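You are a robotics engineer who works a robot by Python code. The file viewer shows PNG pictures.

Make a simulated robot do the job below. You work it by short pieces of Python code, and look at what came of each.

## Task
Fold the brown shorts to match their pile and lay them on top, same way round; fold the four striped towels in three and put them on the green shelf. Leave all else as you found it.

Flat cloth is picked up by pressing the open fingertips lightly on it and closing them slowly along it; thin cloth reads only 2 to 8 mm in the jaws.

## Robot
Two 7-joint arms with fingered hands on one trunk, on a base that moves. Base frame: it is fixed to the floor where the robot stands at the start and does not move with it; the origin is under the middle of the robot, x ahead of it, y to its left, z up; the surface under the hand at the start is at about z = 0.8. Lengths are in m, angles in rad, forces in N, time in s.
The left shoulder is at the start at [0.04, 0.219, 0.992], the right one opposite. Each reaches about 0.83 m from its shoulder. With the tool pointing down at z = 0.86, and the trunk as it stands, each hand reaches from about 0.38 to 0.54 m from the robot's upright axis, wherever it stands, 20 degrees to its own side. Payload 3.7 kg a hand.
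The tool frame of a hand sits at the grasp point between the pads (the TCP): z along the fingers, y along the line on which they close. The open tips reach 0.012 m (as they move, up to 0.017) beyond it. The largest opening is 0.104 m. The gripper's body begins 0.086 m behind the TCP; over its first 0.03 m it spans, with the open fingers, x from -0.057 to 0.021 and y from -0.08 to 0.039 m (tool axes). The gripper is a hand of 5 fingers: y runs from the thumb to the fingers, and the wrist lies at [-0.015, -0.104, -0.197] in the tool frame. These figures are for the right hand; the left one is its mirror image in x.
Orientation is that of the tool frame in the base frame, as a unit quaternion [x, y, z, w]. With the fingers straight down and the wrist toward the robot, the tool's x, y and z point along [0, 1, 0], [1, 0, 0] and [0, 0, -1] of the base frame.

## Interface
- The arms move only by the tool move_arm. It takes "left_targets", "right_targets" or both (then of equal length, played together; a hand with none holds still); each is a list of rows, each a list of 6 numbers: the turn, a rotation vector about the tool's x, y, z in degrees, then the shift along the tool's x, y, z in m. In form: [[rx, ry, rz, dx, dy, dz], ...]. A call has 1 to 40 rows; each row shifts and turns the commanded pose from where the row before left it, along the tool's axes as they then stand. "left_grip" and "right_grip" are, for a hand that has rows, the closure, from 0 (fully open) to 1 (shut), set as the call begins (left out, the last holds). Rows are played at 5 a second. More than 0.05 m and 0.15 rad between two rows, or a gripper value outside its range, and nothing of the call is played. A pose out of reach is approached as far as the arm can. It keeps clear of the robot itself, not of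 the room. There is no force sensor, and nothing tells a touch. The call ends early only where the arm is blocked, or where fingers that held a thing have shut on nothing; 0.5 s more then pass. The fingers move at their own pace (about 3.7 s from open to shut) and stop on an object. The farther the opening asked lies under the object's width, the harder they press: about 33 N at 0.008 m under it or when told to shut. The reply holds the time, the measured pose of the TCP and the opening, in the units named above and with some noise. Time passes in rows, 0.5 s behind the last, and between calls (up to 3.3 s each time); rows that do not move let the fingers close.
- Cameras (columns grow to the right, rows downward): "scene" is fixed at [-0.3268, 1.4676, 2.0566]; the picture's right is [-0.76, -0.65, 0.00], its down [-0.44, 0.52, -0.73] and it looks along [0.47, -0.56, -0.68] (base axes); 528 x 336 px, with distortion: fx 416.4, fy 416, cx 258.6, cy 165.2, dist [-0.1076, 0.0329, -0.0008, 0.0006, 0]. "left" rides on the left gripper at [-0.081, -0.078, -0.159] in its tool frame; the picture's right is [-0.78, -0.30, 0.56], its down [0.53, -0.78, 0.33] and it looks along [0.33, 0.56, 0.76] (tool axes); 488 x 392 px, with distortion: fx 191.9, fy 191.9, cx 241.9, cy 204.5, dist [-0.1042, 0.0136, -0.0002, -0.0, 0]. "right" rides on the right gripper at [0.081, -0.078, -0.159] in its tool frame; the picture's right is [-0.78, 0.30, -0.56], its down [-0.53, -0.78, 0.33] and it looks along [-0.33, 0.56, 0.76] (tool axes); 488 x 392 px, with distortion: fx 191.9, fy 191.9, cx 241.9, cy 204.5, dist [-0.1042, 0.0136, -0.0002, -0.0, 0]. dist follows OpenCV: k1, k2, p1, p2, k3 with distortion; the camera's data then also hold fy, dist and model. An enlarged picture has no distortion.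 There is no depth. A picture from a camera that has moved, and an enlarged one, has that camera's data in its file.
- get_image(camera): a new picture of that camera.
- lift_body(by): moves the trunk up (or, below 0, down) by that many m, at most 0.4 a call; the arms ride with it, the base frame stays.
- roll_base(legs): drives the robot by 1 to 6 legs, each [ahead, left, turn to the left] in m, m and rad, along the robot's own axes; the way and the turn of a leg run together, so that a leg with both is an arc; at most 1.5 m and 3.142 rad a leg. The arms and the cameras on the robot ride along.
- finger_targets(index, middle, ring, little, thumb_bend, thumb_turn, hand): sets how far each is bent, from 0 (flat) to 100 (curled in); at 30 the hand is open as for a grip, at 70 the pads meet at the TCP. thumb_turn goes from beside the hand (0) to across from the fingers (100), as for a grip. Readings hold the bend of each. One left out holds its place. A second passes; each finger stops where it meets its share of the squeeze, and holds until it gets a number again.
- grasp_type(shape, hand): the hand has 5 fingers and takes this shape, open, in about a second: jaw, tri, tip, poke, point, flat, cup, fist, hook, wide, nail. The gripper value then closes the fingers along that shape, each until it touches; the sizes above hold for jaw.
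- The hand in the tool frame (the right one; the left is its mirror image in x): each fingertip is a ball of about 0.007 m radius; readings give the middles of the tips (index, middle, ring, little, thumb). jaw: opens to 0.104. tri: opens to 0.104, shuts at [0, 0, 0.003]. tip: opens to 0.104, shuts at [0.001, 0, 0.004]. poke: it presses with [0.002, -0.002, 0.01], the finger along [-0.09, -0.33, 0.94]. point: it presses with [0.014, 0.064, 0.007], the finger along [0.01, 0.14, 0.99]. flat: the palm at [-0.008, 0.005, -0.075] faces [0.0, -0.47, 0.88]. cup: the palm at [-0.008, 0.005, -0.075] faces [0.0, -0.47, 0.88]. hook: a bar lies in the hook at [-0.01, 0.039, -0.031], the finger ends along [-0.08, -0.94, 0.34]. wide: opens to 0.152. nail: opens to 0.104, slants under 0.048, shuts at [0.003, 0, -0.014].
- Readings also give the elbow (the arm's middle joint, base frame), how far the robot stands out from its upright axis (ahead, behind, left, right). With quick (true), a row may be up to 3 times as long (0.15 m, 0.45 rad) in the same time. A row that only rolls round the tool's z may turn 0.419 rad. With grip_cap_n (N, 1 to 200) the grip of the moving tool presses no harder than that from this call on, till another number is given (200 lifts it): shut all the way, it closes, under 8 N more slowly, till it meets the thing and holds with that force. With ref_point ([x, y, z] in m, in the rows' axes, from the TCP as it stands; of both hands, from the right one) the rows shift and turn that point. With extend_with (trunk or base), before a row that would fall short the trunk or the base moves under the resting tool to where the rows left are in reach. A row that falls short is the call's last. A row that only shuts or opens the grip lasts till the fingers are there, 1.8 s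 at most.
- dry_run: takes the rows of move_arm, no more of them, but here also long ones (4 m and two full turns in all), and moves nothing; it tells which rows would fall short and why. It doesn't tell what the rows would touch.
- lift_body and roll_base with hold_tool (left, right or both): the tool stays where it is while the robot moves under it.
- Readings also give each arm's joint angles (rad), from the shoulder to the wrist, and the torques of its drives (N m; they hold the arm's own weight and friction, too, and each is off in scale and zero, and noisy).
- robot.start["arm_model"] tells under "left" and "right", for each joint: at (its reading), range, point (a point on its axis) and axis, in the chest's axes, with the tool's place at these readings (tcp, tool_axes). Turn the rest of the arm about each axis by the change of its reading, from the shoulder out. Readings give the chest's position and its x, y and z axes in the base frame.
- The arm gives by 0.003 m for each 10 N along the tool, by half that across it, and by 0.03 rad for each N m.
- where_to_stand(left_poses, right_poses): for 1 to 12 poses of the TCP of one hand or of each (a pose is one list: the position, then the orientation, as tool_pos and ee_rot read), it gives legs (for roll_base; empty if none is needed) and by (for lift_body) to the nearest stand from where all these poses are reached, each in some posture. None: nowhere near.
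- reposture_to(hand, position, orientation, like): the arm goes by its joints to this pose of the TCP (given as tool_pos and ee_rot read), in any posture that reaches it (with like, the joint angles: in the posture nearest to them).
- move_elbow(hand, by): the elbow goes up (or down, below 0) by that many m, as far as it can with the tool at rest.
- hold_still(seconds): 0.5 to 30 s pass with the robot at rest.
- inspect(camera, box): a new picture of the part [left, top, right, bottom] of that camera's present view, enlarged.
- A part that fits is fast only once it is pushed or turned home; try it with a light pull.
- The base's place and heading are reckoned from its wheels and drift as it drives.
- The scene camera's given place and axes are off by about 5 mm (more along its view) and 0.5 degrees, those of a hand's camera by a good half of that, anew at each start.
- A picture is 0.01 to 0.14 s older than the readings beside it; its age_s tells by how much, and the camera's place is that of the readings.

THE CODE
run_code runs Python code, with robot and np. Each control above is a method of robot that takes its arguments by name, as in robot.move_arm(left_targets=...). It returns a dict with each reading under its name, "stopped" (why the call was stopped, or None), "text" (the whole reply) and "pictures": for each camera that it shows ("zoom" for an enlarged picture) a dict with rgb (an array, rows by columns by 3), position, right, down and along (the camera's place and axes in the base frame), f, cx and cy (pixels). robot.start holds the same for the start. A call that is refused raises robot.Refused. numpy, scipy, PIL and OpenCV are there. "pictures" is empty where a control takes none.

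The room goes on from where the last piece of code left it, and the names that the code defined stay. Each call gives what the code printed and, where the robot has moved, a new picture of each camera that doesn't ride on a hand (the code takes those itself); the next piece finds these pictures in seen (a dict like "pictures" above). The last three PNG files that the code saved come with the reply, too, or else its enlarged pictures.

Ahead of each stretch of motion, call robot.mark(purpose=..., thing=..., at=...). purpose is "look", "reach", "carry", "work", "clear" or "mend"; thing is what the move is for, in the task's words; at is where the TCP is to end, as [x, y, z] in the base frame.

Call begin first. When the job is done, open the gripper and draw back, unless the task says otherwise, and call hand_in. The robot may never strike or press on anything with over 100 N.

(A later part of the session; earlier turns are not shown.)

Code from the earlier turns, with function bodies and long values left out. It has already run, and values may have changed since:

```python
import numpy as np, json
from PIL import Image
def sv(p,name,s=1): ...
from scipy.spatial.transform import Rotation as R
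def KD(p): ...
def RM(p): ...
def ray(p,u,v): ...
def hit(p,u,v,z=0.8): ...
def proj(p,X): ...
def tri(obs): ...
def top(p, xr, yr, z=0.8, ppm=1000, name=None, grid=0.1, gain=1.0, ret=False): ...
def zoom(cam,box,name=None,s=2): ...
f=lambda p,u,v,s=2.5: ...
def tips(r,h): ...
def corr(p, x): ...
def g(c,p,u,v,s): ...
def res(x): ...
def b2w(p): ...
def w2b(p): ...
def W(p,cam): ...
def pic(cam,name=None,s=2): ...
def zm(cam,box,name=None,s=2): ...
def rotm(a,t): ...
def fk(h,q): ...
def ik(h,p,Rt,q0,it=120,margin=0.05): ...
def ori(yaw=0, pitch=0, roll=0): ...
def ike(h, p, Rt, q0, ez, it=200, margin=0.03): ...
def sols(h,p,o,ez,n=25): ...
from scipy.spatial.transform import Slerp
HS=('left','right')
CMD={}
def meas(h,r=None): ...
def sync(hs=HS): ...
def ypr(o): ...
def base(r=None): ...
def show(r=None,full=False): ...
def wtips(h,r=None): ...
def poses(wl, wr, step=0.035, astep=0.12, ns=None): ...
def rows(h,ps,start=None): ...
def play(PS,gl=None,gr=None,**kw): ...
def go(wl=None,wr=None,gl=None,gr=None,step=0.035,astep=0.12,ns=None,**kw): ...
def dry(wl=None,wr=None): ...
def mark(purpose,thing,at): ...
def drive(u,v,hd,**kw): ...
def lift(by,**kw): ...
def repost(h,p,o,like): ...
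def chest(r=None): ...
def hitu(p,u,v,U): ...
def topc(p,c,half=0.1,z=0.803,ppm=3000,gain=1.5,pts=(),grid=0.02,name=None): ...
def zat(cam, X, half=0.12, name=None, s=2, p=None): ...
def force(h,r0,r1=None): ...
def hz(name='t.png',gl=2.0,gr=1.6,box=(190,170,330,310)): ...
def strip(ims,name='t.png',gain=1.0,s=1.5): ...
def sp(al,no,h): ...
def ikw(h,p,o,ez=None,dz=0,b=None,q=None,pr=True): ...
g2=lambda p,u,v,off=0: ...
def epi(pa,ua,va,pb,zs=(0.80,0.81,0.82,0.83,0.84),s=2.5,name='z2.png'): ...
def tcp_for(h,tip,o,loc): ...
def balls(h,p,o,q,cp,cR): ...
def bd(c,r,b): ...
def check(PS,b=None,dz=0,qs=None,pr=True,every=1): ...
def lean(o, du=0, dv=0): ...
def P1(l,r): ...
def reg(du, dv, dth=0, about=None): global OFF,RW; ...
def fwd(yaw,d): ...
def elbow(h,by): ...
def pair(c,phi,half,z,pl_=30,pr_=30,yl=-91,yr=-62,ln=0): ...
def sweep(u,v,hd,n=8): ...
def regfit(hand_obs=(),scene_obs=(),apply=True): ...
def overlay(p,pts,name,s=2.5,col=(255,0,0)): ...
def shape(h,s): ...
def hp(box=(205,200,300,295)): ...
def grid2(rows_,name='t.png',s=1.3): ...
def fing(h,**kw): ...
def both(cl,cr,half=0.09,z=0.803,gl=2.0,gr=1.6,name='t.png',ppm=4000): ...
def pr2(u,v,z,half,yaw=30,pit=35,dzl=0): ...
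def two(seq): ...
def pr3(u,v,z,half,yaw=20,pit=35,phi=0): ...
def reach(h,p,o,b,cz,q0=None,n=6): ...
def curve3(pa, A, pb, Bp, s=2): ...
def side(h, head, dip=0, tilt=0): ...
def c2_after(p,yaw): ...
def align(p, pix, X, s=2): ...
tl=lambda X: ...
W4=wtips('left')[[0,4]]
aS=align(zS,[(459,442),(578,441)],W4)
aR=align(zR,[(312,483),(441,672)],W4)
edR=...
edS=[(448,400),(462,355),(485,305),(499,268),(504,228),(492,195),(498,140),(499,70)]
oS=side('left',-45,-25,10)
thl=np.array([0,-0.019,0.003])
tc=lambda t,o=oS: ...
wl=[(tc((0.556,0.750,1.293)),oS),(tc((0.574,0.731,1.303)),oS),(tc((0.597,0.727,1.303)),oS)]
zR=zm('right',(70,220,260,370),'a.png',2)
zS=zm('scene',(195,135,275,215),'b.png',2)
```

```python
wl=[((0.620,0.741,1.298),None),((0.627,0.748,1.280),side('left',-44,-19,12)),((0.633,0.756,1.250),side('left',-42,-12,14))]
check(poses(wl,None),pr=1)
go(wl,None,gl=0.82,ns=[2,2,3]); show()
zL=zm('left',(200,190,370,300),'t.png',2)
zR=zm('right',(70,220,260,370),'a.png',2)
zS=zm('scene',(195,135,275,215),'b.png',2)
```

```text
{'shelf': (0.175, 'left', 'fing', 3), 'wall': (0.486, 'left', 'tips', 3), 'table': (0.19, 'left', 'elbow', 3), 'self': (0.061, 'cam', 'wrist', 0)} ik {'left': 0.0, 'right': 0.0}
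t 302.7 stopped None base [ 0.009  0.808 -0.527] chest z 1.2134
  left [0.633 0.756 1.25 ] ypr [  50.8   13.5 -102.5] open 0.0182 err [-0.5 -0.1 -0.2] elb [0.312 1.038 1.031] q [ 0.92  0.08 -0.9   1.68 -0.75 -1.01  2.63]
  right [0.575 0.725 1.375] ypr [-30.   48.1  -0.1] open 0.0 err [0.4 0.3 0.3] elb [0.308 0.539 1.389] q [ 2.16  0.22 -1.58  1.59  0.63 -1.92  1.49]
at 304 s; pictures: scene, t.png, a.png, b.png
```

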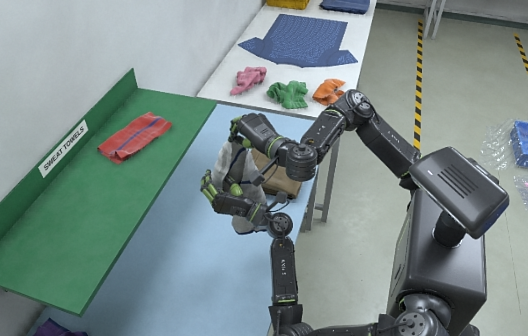

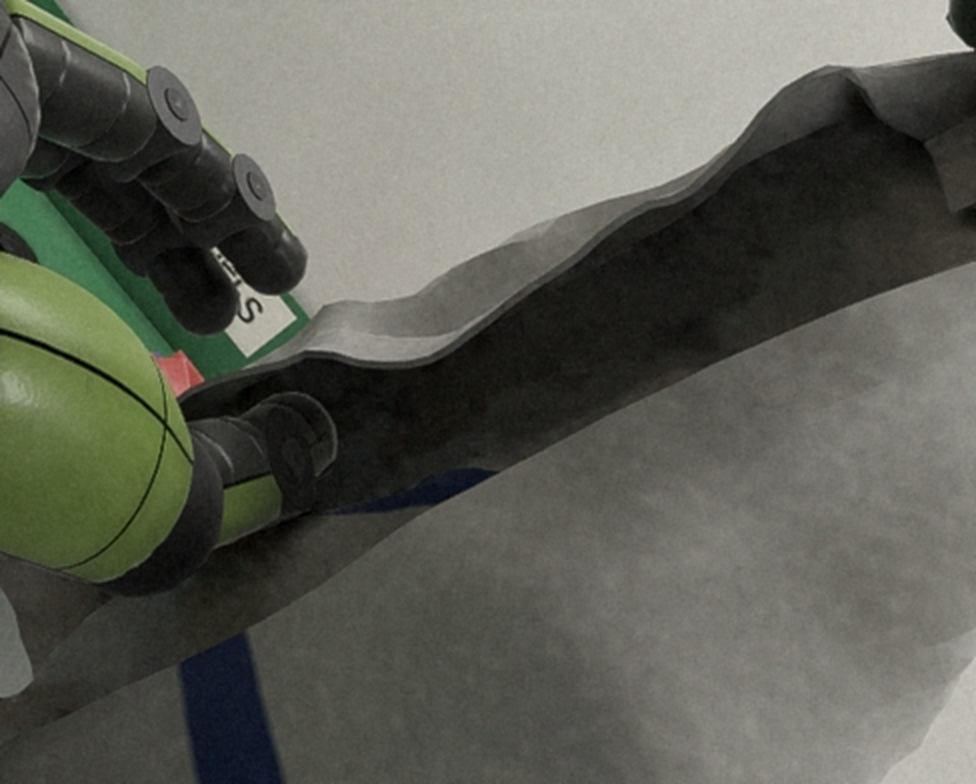

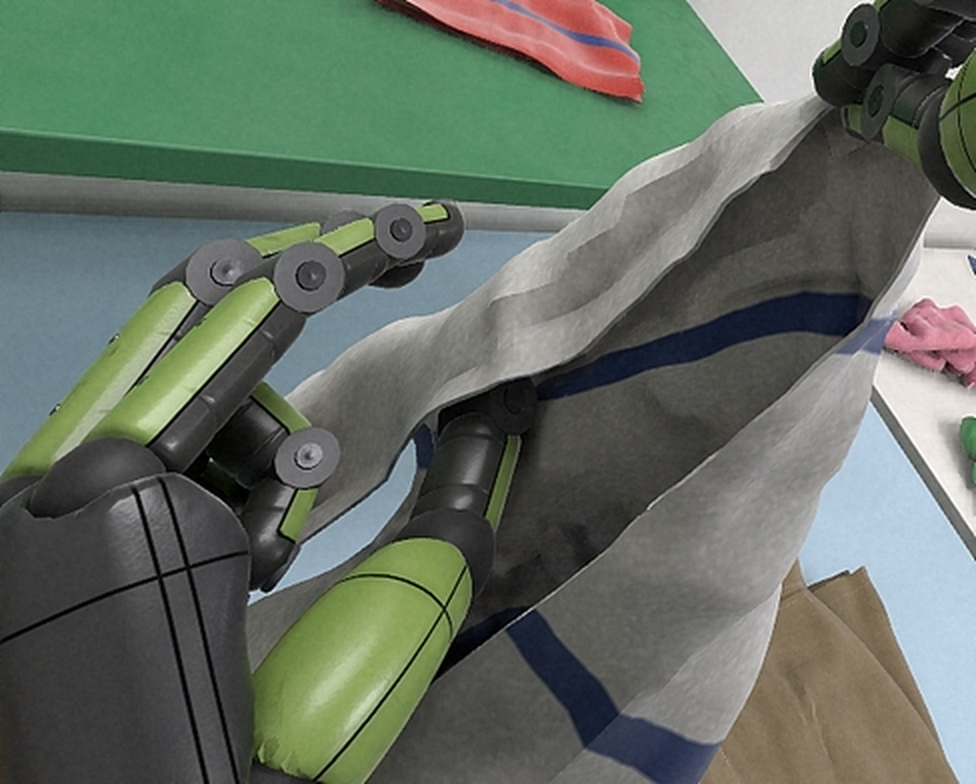

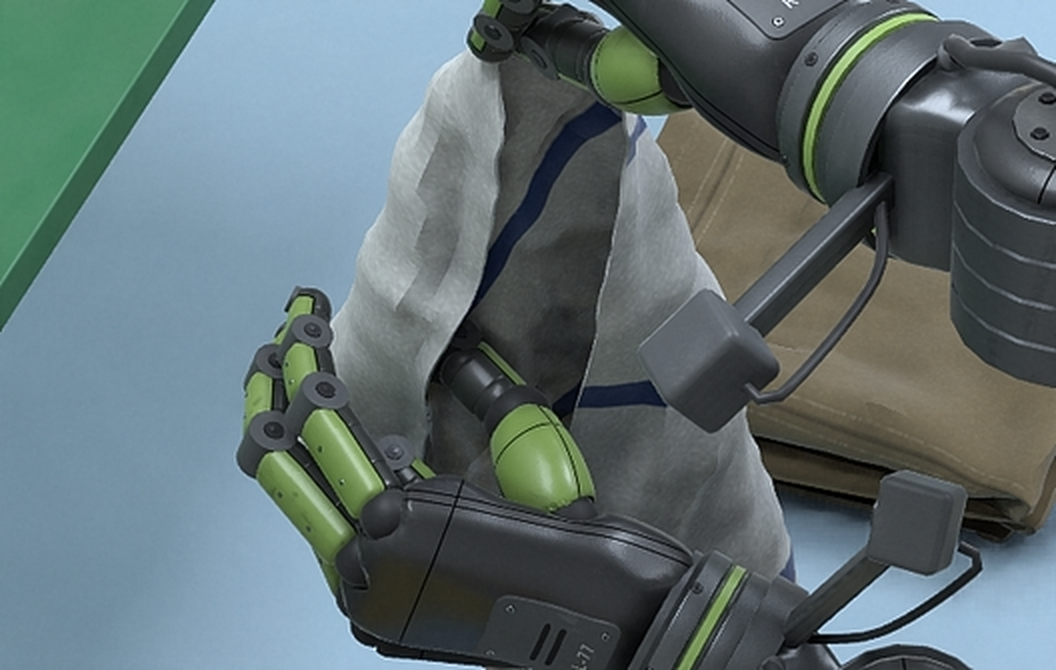

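```python
wl=[((0.642,0.766,1.22),side('left',-41,-8,15)),((0.649,0.773,1.195),side('left',-40,-5,15))]
go(wl,None,ns=[3,3]); show()
zL=zm('left',(180,190,350,310),'t.png',2)
zR=zm('right',(40,260,210,392),'a.png',2)
zS=zm('scene',(195,160,265,230),'b.png',2)
```

```text
t 305.6 stopped None base [ 0.009  0.808 -0.527] chest z 1.2129
  left [0.649 0.773 1.195] ypr [ 51.3  15.  -95.1] open 0.0182 err [ 0.1  0.4 -0.2] elb [0.303 1.056 1.02 ] q [ 0.87  0.14 -0.92  1.66 -0.72 -1.    2.58]
  right [0.575 0.725 1.375] ypr [-30.   48.1  -0.1] open 0.0 err [0.5 0.4 0.4] elb [0.308 0.539 1.389] q [ 2.16  0.22 -1.58  1.59  0.63 -1.92  1.49]
at 307 s; pictures: scene, t.png, a.png, b.png
```

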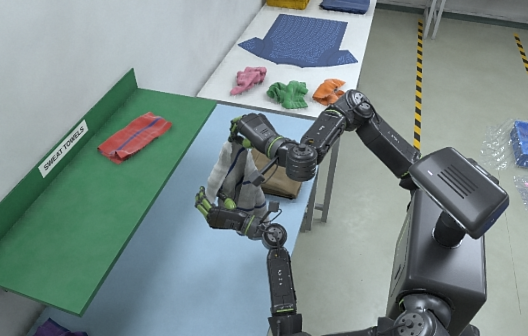

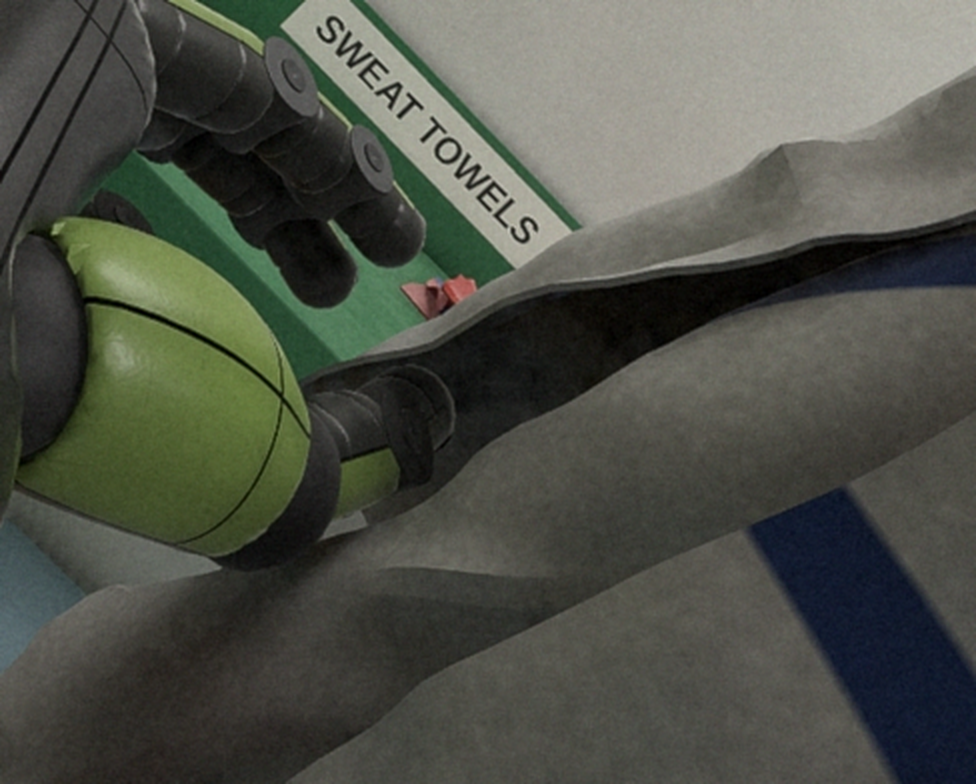

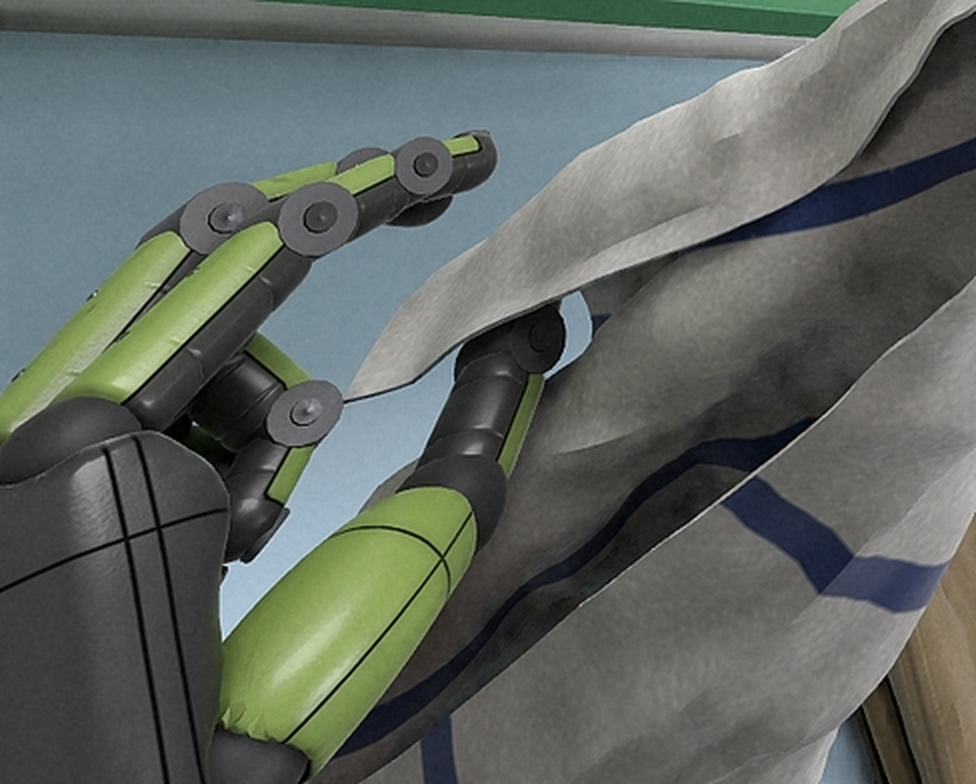

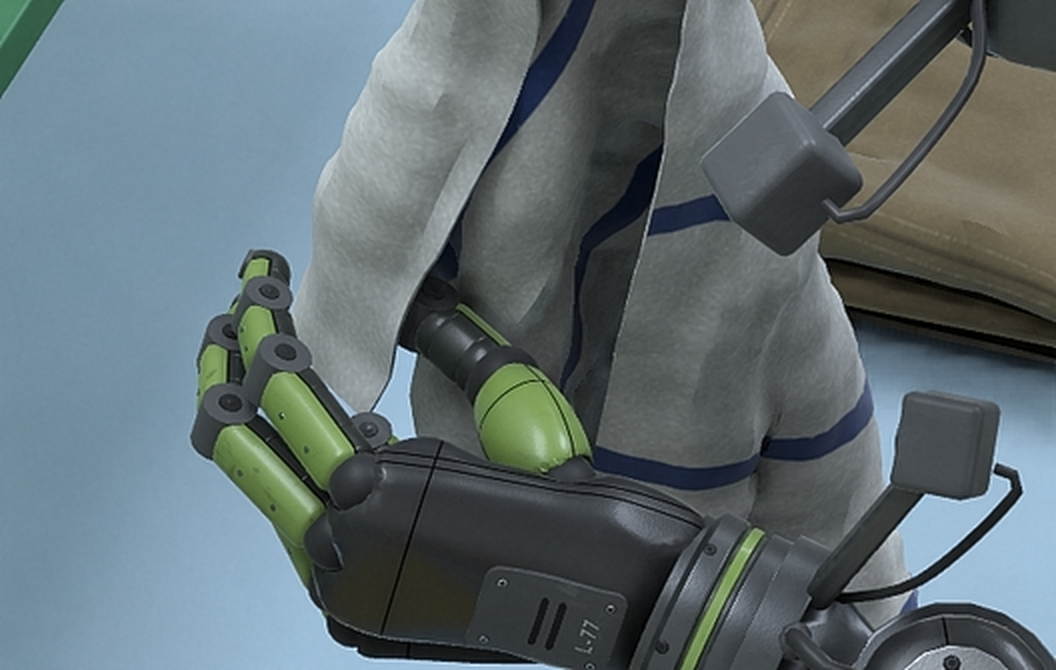

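```python
W4=wtips('left')[[0]]
aS=align(zS,[(267,274)],W4); aR=align(zR,[(470,163)],W4)
pL,oL=CMD['left']
c,e=tri([f(aS,366,418,2),f(aR,343,402,2)]); print(c,e,tl(c))
E=curve3(aS,[(388,380),(398,335),(420,285)],aR,[(343,402),(412,383),(465,340),(520,312),(575,290),(650,262)]); print(tl(E))
E=curve3(aS,[(345,400),(325,380)],aR,[(343,402),(365,360),(400,310),(435,272),(485,238)]); print(tl(E))
print(tl(wtips('left')))
```

```text
shift [[-0.0039, 0.0064, -0.0071]]
shift [[0.002, 0.0107, -0.0038]]
[0.629 0.791 1.165] [7.013720686884421e-05, 7.013720686880222e-05] [ 27.  -6. -30.]
(388, 380) [405. 385.] [0.625 0.783 1.174] 0.0
(398, 335) [460. 344.] [0.622 0.779 1.19 ] 0.0
(420, 285) [526. 309.] [0.616 0.773 1.208] 0.0
[[ 16. -13. -27.]
 [ -0. -14. -25.]
 [-20. -17. -25.]]
(345, 400) [363. 363.] [0.637 0.788 1.166] 0.0
(325, 380) [389. 326.] [0.645 0.783 1.167] 0.0
[[ 27.  -4. -22.]
 [ 27.  -2. -12.]]
[[ -8.  16.   4.]
 [  9.  16.   4.]
 [ 25.  -6. -56.]
 [ 37.  -8. -61.]
 [  0. -16.   2.]]
at 307 s; pictures: none, as the robot has not moved
```

```python
go([(pL+oL.apply([0.011,-0.002,-0.004]),None)],None,ns=[2])
go([(None,None)],None,gl=1.0,ns=[6]); show()
zL=zm('left',(180,190,350,310),'t.png',2)
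zR=zm('right',(40,260,210,392),'a.png',2)
```

```text
t 310.7 stopped None base [ 0.009  0.808 -0.527] chest z 1.2129
  left [0.647 0.775 1.183] ypr [ 51.3  15.  -95.1] open 0.0 err [-0.  -0.4 -0.1] elb [0.297 1.058 1.013] q [ 0.85  0.15 -0.92  1.66 -0.75 -1.    2.6 ]
  right [0.575 0.725 1.375] ypr [-30.   48.1  -0.1] open 0.0 err [0.5 0.4 0.3] elb [0.308 0.539 1.389] q [ 2.16  0.22 -1.58  1.59  0.63 -1.92  1.49]
at 311 s; pictures: scene, t.png, a.png
```

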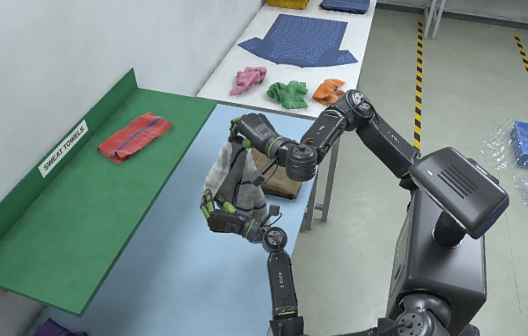

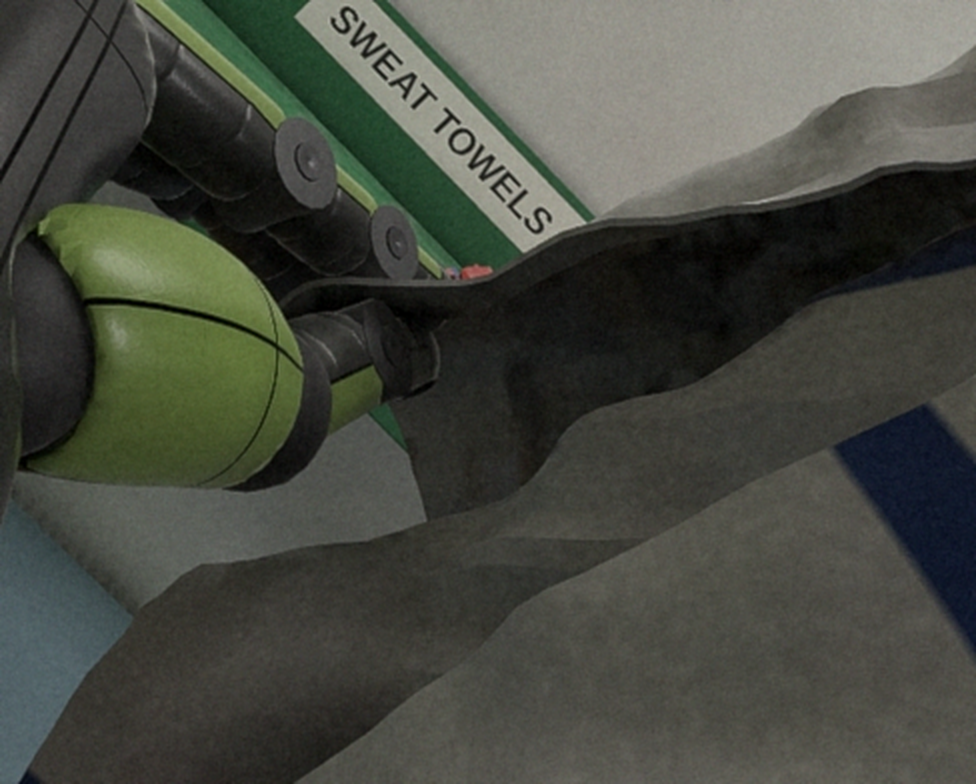

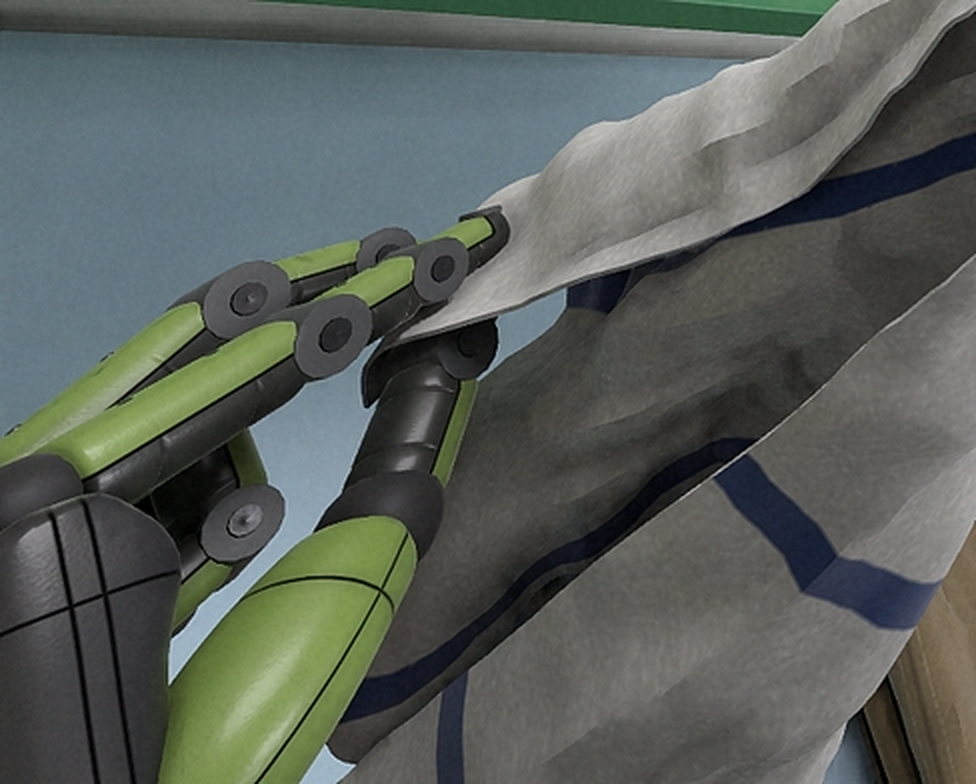

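```python
V0=0.81
(l1,r1)=pr2(0.47,V0,1.25,0.102,32,40)
sl=Slerp([0,1],R.concatenate([CMD['left'][1],l1[1]]))
wl=[((0.60,0.835,1.20),sl(0.3)),((0.54,0.885,1.225),sl(0.65)),l1]
wr=[((0.555,0.72,1.355),ori(-5,46)),((0.515,0.712,1.305),ori(18,43)),r1]
print([round(float(np.linalg.norm(np.array(a[0])-b[0])),3) for a,b in zip(wl,wr)])
PS=poses(wl,wr,step=0.03); print(len(PS['left']))
qs,_,_=check(PS,pr=2); dry(wl,wr); print({h:qs[h].round(2) for h in HS})
```

```text
[0.198, 0.192, 0.204]
14
   {'shelf': (0.158, 'left', 'tips', 0), 'wall': (0.485, 'left', 'tips', 0), 'table': (0.193, 'left', 'elbow', 0), 'self': (0.105, 'cam', 'cam', 4)} ik {'left': 0.0001, 'right': 0.0}
      left [ 0.86  0.25 -1.28  1.76 -0.64 -0.98  1.02] [ 1.77  1.11 -0.93  2.34  0.94 -0.82  2.48]
      right [ 1.88  0.3  -1.55  1.7   0.64 -1.85  1.06] [ 2.15  1.08 -1.39  2.33  0.92 -0.85  1.48]
every row is in reach
{'left': array([ 1.77,  1.11, -1.28,  2.34,  0.94, -0.89,  1.02]), 'right': array([ 1.88,  1.08, -1.41,  2.33,  0.92, -0.85,  1.06])}
at 311 s; pictures: scene
```

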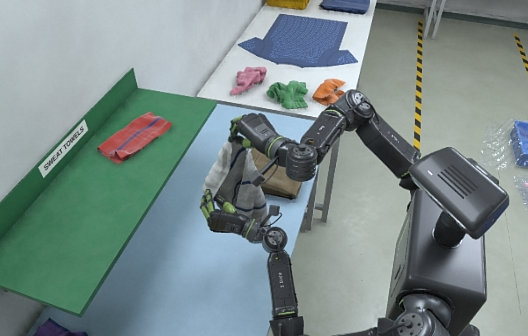

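```python
mark('work','white striped towel',l1[0])
play(PS); show()
Sc=pic('scene'); Lw=pic('left'); Rw=pic('right')
strip([Lw['rgb'],Rw['rgb']],'a.png',1.2)
zS=zm('scene',(190,130,350,300),'b.png',2)
```

```text
t 315.0 stopped None base [ 0.009  0.808 -0.527] chest z 1.2141
  left [0.47  0.912 1.25 ] ypr [-31.9  40.    0. ] open 0.0 err [-0.1  0.1 -0.2] elb [0.213 1.301 1.252] q [ 1.76  1.09 -1.28  2.34  0.94 -0.9   1.02]
  right [0.47  0.708 1.251] ypr [31.9 40.   0.2] open 0.0 err [0.3 0.  1.1] elb [0.202 0.318 1.266] q [ 1.87  1.09 -1.4   2.32  0.93 -0.84  1.05]
at 316 s; pictures: scene, a.png, b.png
```

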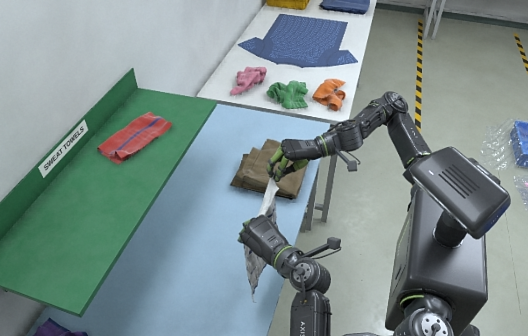

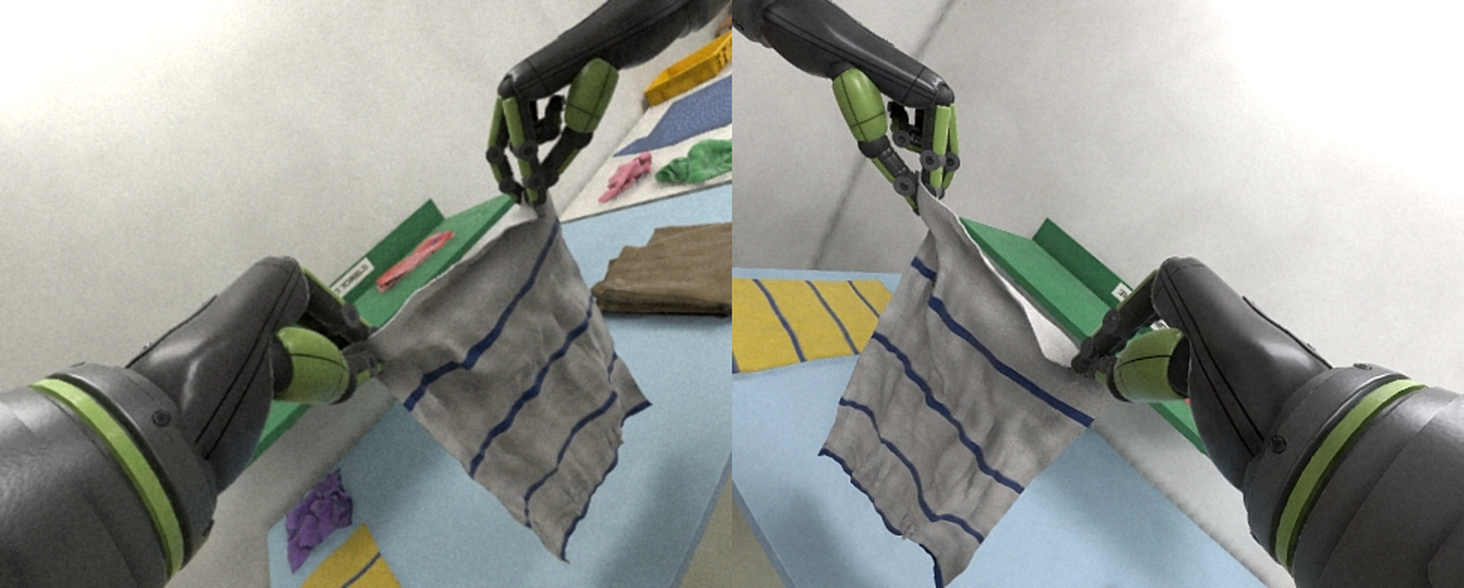

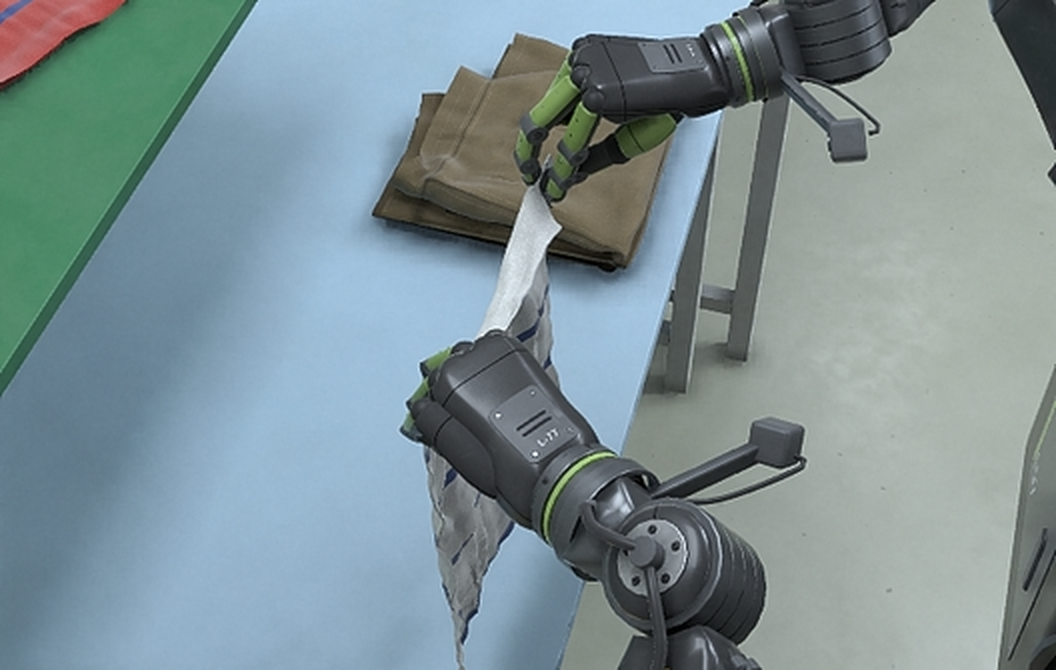

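```python
for nm,a,b in [('L hem',(563,562),(820,454)),('L s3',(530,526),(840,402)),('L s2',(473,472),(876,336)),('L s1',(408,407),(914,260)),('R s3',(614,394),(982,538)),('R s2',(594,300),(1021,490)),('R s1',(558,226),(1090,424))]:
    X,e=tri([g2(Lw,*a),g2(Rw,*b,732)]); print(nm,X.round(3),round(e[0],4))
print(hit(*g2(Lw,652,405),z=0.865))
```

```text
L hem [0.486 0.895 0.877] 0.0006
L s3 [0.482 0.897 0.985] 0.0003
L s2 [0.493 0.903 1.086] 0.0002
L s1 [0.495 0.907 1.185] 0.0002
R s3 [0.541 0.672 0.927] 0.0125
R s2 [0.49  0.681 1.106] 0.0
R s1 [0.491 0.679 1.201] 0.0006
[0.508 0.639 0.865]
at 316 s; pictures: none, as the robot has not moved
```

```python
def prd(u,v,z,half,yaw,pit,dz=0,du=0):
    l,r=pr2(u,v,z,half,yaw,pit); return l,(r[0]+[du,0,-dz],r[1])
seq=[prd(0.47,V0,1.195,0.102,32,40,0.016),prd(0.503,V0,1.165,0.102,32,40,0.016),prd(0.745,V0,0.915,0.102,28,38,0.014)]
wl,wr=two(seq); PS=poses(wl,wr,step=[0.02,0.02,0.025]); check(PS,pr=2); dry(wl,wr)
mark('work','white striped towel',wl[-1][0])
play(PS); show()
Sc=pic('scene'); Lw=pic('left'); Rw=pic('right')
strip([Lw['rgb'],Rw['rgb']],'a.png',1.2)
a=top(Lw,(0.42,0.84),(0.62,1.0),z=0.803,ppm=1800,grid=0.05,gain=1.3); b=top(Rw,(0.42,0.84),(0.62,1.0),z=0.803,ppm=1800,grid=0.05,gain=1.1)
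Image.fromarray(np.hstack([a,b])).save('b.png')
```

```text
{'shelf': (0.117, 'left', 'fing', 17), 'wall': (0.361, 'left', 'fing', 20), 'table': (0.133, 'right', 'palm', 20), 'self': (0.156, 'fing', 'fing', 20)} ik {'left': 0.0001, 'right': 0.0002}
      left [ 1.1   0.45 -1.41  0.96  0.08 -0.87  1.04] [ 1.72  1.14 -1.29  2.41  0.88 -0.04  1.16]
      right [ 1.08  0.39 -1.51  0.89 -0.07 -0.83  1.09] [ 1.82  1.11 -1.35  2.4   0.84  0.    1.29]
every row is in reach
t 322.6 stopped None base [ 0.009  0.808 -0.527] chest z 1.2125
  left [0.745 0.911 0.915] ypr [-28.1  38.1  -0.5] open 0.0 err [ 0.2 -1.  -0.1] elb [0.316 1.15  1.083] q [ 1.1   0.46 -1.36  0.99  0.12 -0.04  1.11]
  right [0.746 0.708 0.902] ypr [28.  38.  -0.1] open 0.0 err [ 0.6 -0.4  1.1] elb [0.312 0.481 1.076] q [ 1.08  0.41 -1.35  0.92  0.   -0.01  1.19]
at 323 s; pictures: scene, a.png, b.png
```

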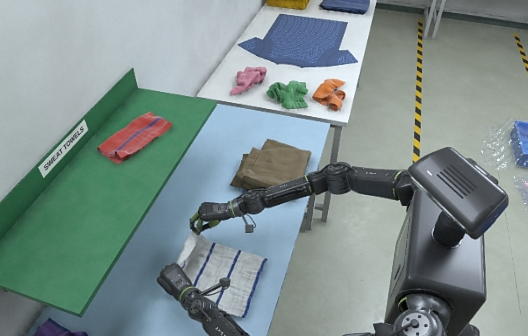

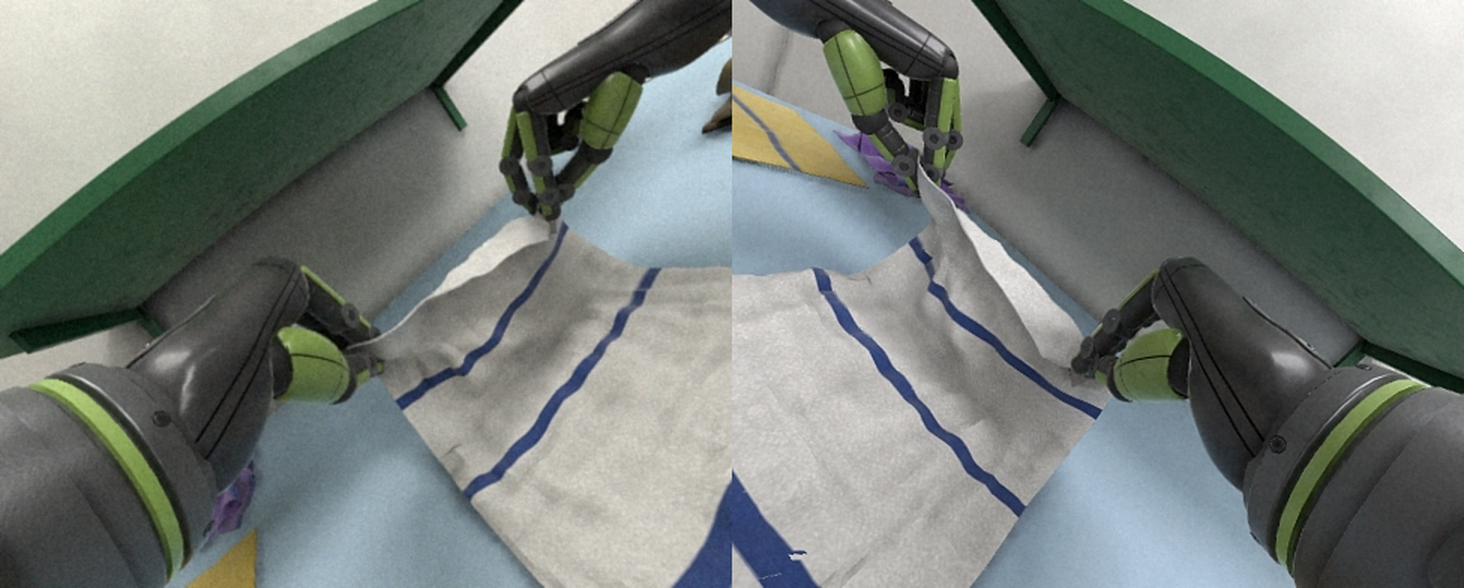

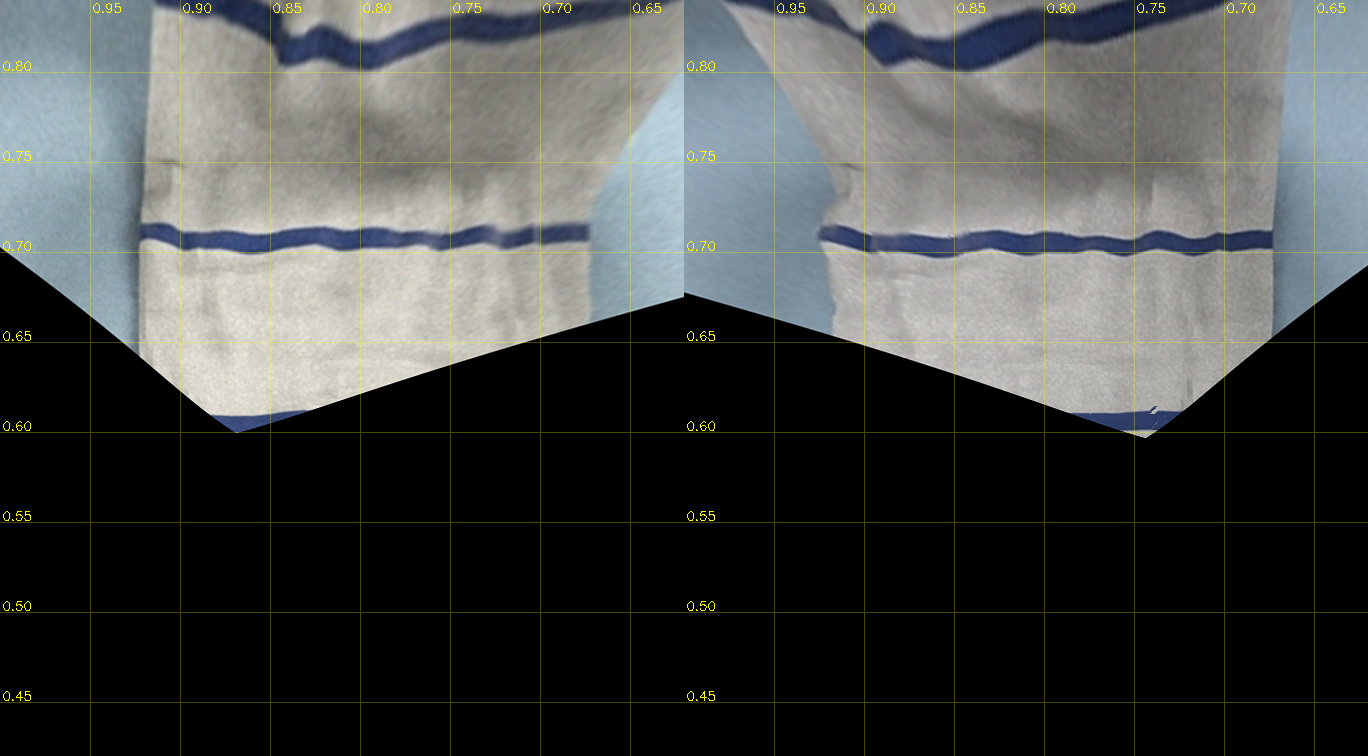

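```python
V1=0.803
seq=[prd(0.742,V1+0.003,0.897,0.102,27,38,0.012,0.002),prd(0.70,V1,0.862,0.102,24,38,0.008,0.010),prd(0.668,V1,0.829,0.102,22,36,0.0,0.014)]
wl,wr=two(seq); PS=poses(wl,wr,step=0.016); check(PS,pr=2)
mark('work','white striped towel',wl[-1][0])
play(PS); show()
Lw=pic('left'); Rw=pic('right')
strip([Lw['rgb'],Rw['rgb']],'a.png',1.2)
a=top(Lw,(0.52,0.84),(0.62,1.0),z=0.81,ppm=1800,grid=0.05,gain=1.3); b=top(Rw,(0.52,0.84),(0.62,1.0),z=0.81,ppm=1800,grid=0.05,gain=1.1)
Image.fromarray(np.hstack([a,b])).save('b.png')
```

```text
{'shelf': (0.139, 'left', 'fing', 0), 'wall': (0.362, 'right', 'fing', 0), 'table': (0.063, 'right', 'palm', 8), 'self': (0.118, 'cam', 'cam', 8)} ik {'left': 0.0001, 'right': 0.0001}
      left [ 0.65  0.43 -1.31  0.97 -0.19 -0.26  1.01] [ 1.06  0.44 -0.94  1.24  0.1  -0.05  1.09]
      right [ 0.73  0.38 -1.31  0.88 -0.2  -0.2   1.07] [ 1.05  0.43 -1.01  1.15 -0.01  0.    1.18]
t 325.0 stopped None base [ 0.009  0.808 -0.527] chest z 1.2131
  left [0.668 0.905 0.829] ypr [-22.1  36.3  -0.1] open 0.0 err [-0.1 -0.  -0.1] elb [0.242 1.148 0.989] q [ 0.66  0.44 -0.96  1.24 -0.23 -0.26  1.07]
  right [0.683 0.701 0.829] ypr [22. 36. -0.] open 0.0 err [ 1.  -0.3 -0.2] elb [0.253 0.471 1.003] q [ 0.74  0.44 -1.04  1.14 -0.26 -0.2   1.16]
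at 325 s; pictures: scene, a.png, b.png
```

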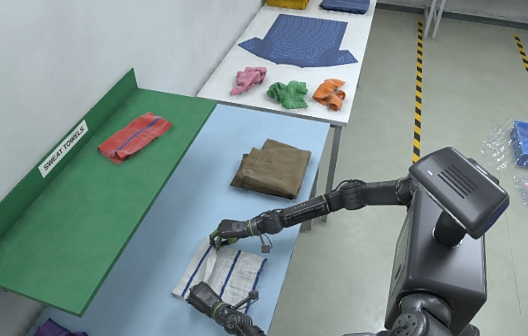

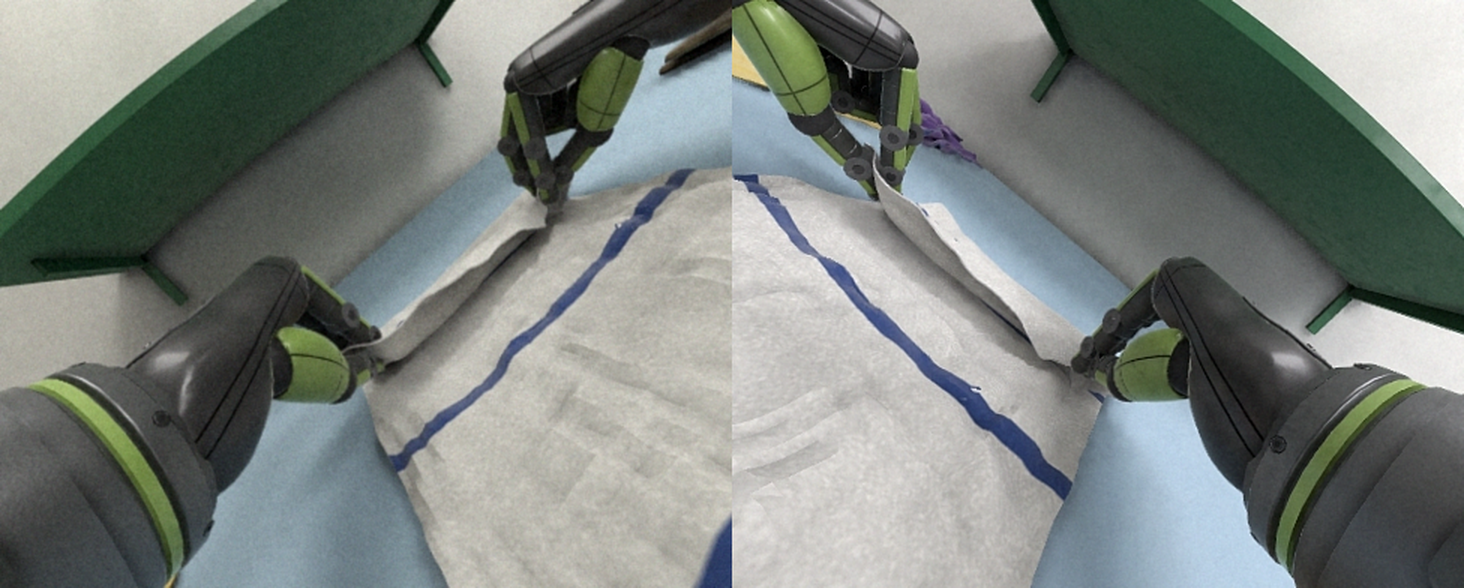

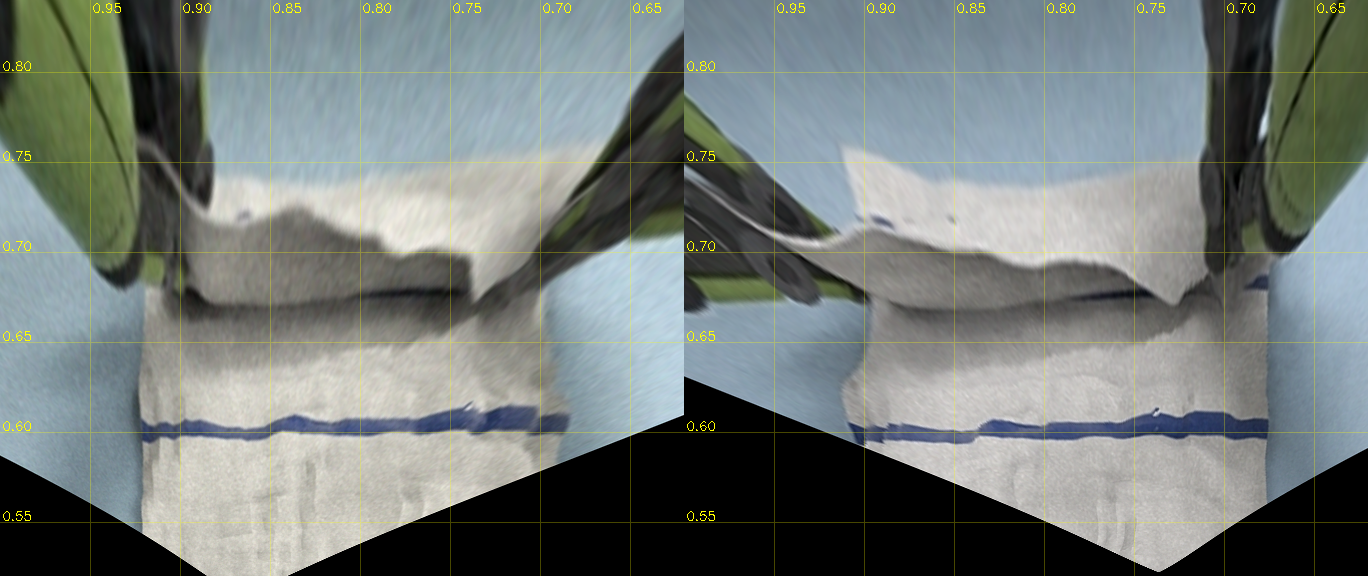

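```python
zS=zat('scene',(0.63,0.8,0.8),0.17)
top(zS,(0.44,0.84),(0.62,1.0),z=0.805,ppm=2200,grid=0.05,name='t.png')
```

```text
at 325 s; pictures: t.png
```

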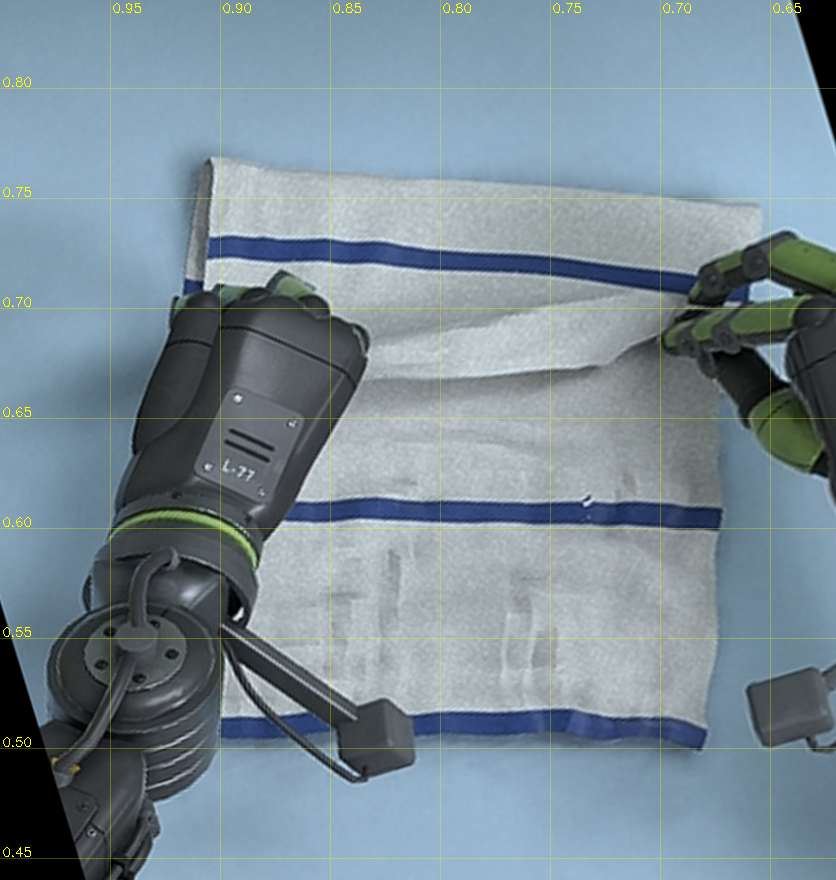

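```python
pl,ol=CMD['left']; prr,orr=CMD['right']
wl=[(pl+[0.002,0.004,0.004],None),(pl+[0.004,0.007,0.0],None)]
wr=[(prr+[0.012,0.005,0.008],None),(prr+[0.028,0.009,0.0],None)]
go(wl,wr,ns=[2,2]); 
pl,ol=CMD['left']; prr,orr=CMD['right']
mark('clear','white striped towel',pl+[-0.02,0,0.06])
wl=[(pl+[-0.006,0,0.008],ori(-22,24)),(pl+[-0.018,0,0.06],ori(-18,8))]
wr=[(prr+[-0.006,0,0.008],ori(22,24)),(prr+[-0.03,0,0.06],ori(18,8))]
check(poses(wl,wr,ns=[6,4]))
go(wl,wr,gl=0.6,gr=0.6,ns=[6,4]); show()
zS=zat('scene',(0.63,0.8,0.8),0.17)
Lw=pic('left'); Rw=pic('right')
a=top(zS,(0.46,0.82),(0.64,0.96),z=0.807,ppm=1700,grid=0.05)
b=top(Lw,(0.46,0.82),(0.64,0.96),z=0.807,ppm=1700,grid=0.05,gain=1.2); c_=top(Rw,(0.46,0.82),(0.64,0.96),z=0.807,ppm=1700,grid=0.05,gain=1.0)
Image.fromarray(np.hstack([b,a,c_])).save('t.png')
strip([Lw['rgb'],Rw['rgb']],'a.png',1.1)
```

```text
{'shelf': (0.158, 'right', 'palm', 9), 'wall': (0.392, 'right', 'fing', 5), 'table': (0.066, 'left', 'palm', 0), 'self': (0.054, 'cam', 'cam', 9)} ik {'left': 0.0001, 'right': 0.0002}
t 328.6 stopped None base [ 0.009  0.808 -0.527] chest z 1.2125
  left [0.654 0.912 0.889] ypr [-18.1   8.3  -0. ] open 0.0434 err [-0.2  0.1 -0.4] elb [0.324 1.169 1.125] q [ 1.25  0.53 -1.52  1.35  0.78 -0.76  0.8 ]
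  right [0.681 0.71  0.89 ] ypr [17.9  7.9 -0.2] open 0.0431 err [ 1.1 -0.3  0.6] elb [0.348 0.487 1.189] q [ 1.52  0.38 -1.98  1.16  1.04 -0.51  0.92]
at 329 s; pictures: scene, t.png, a.png
```

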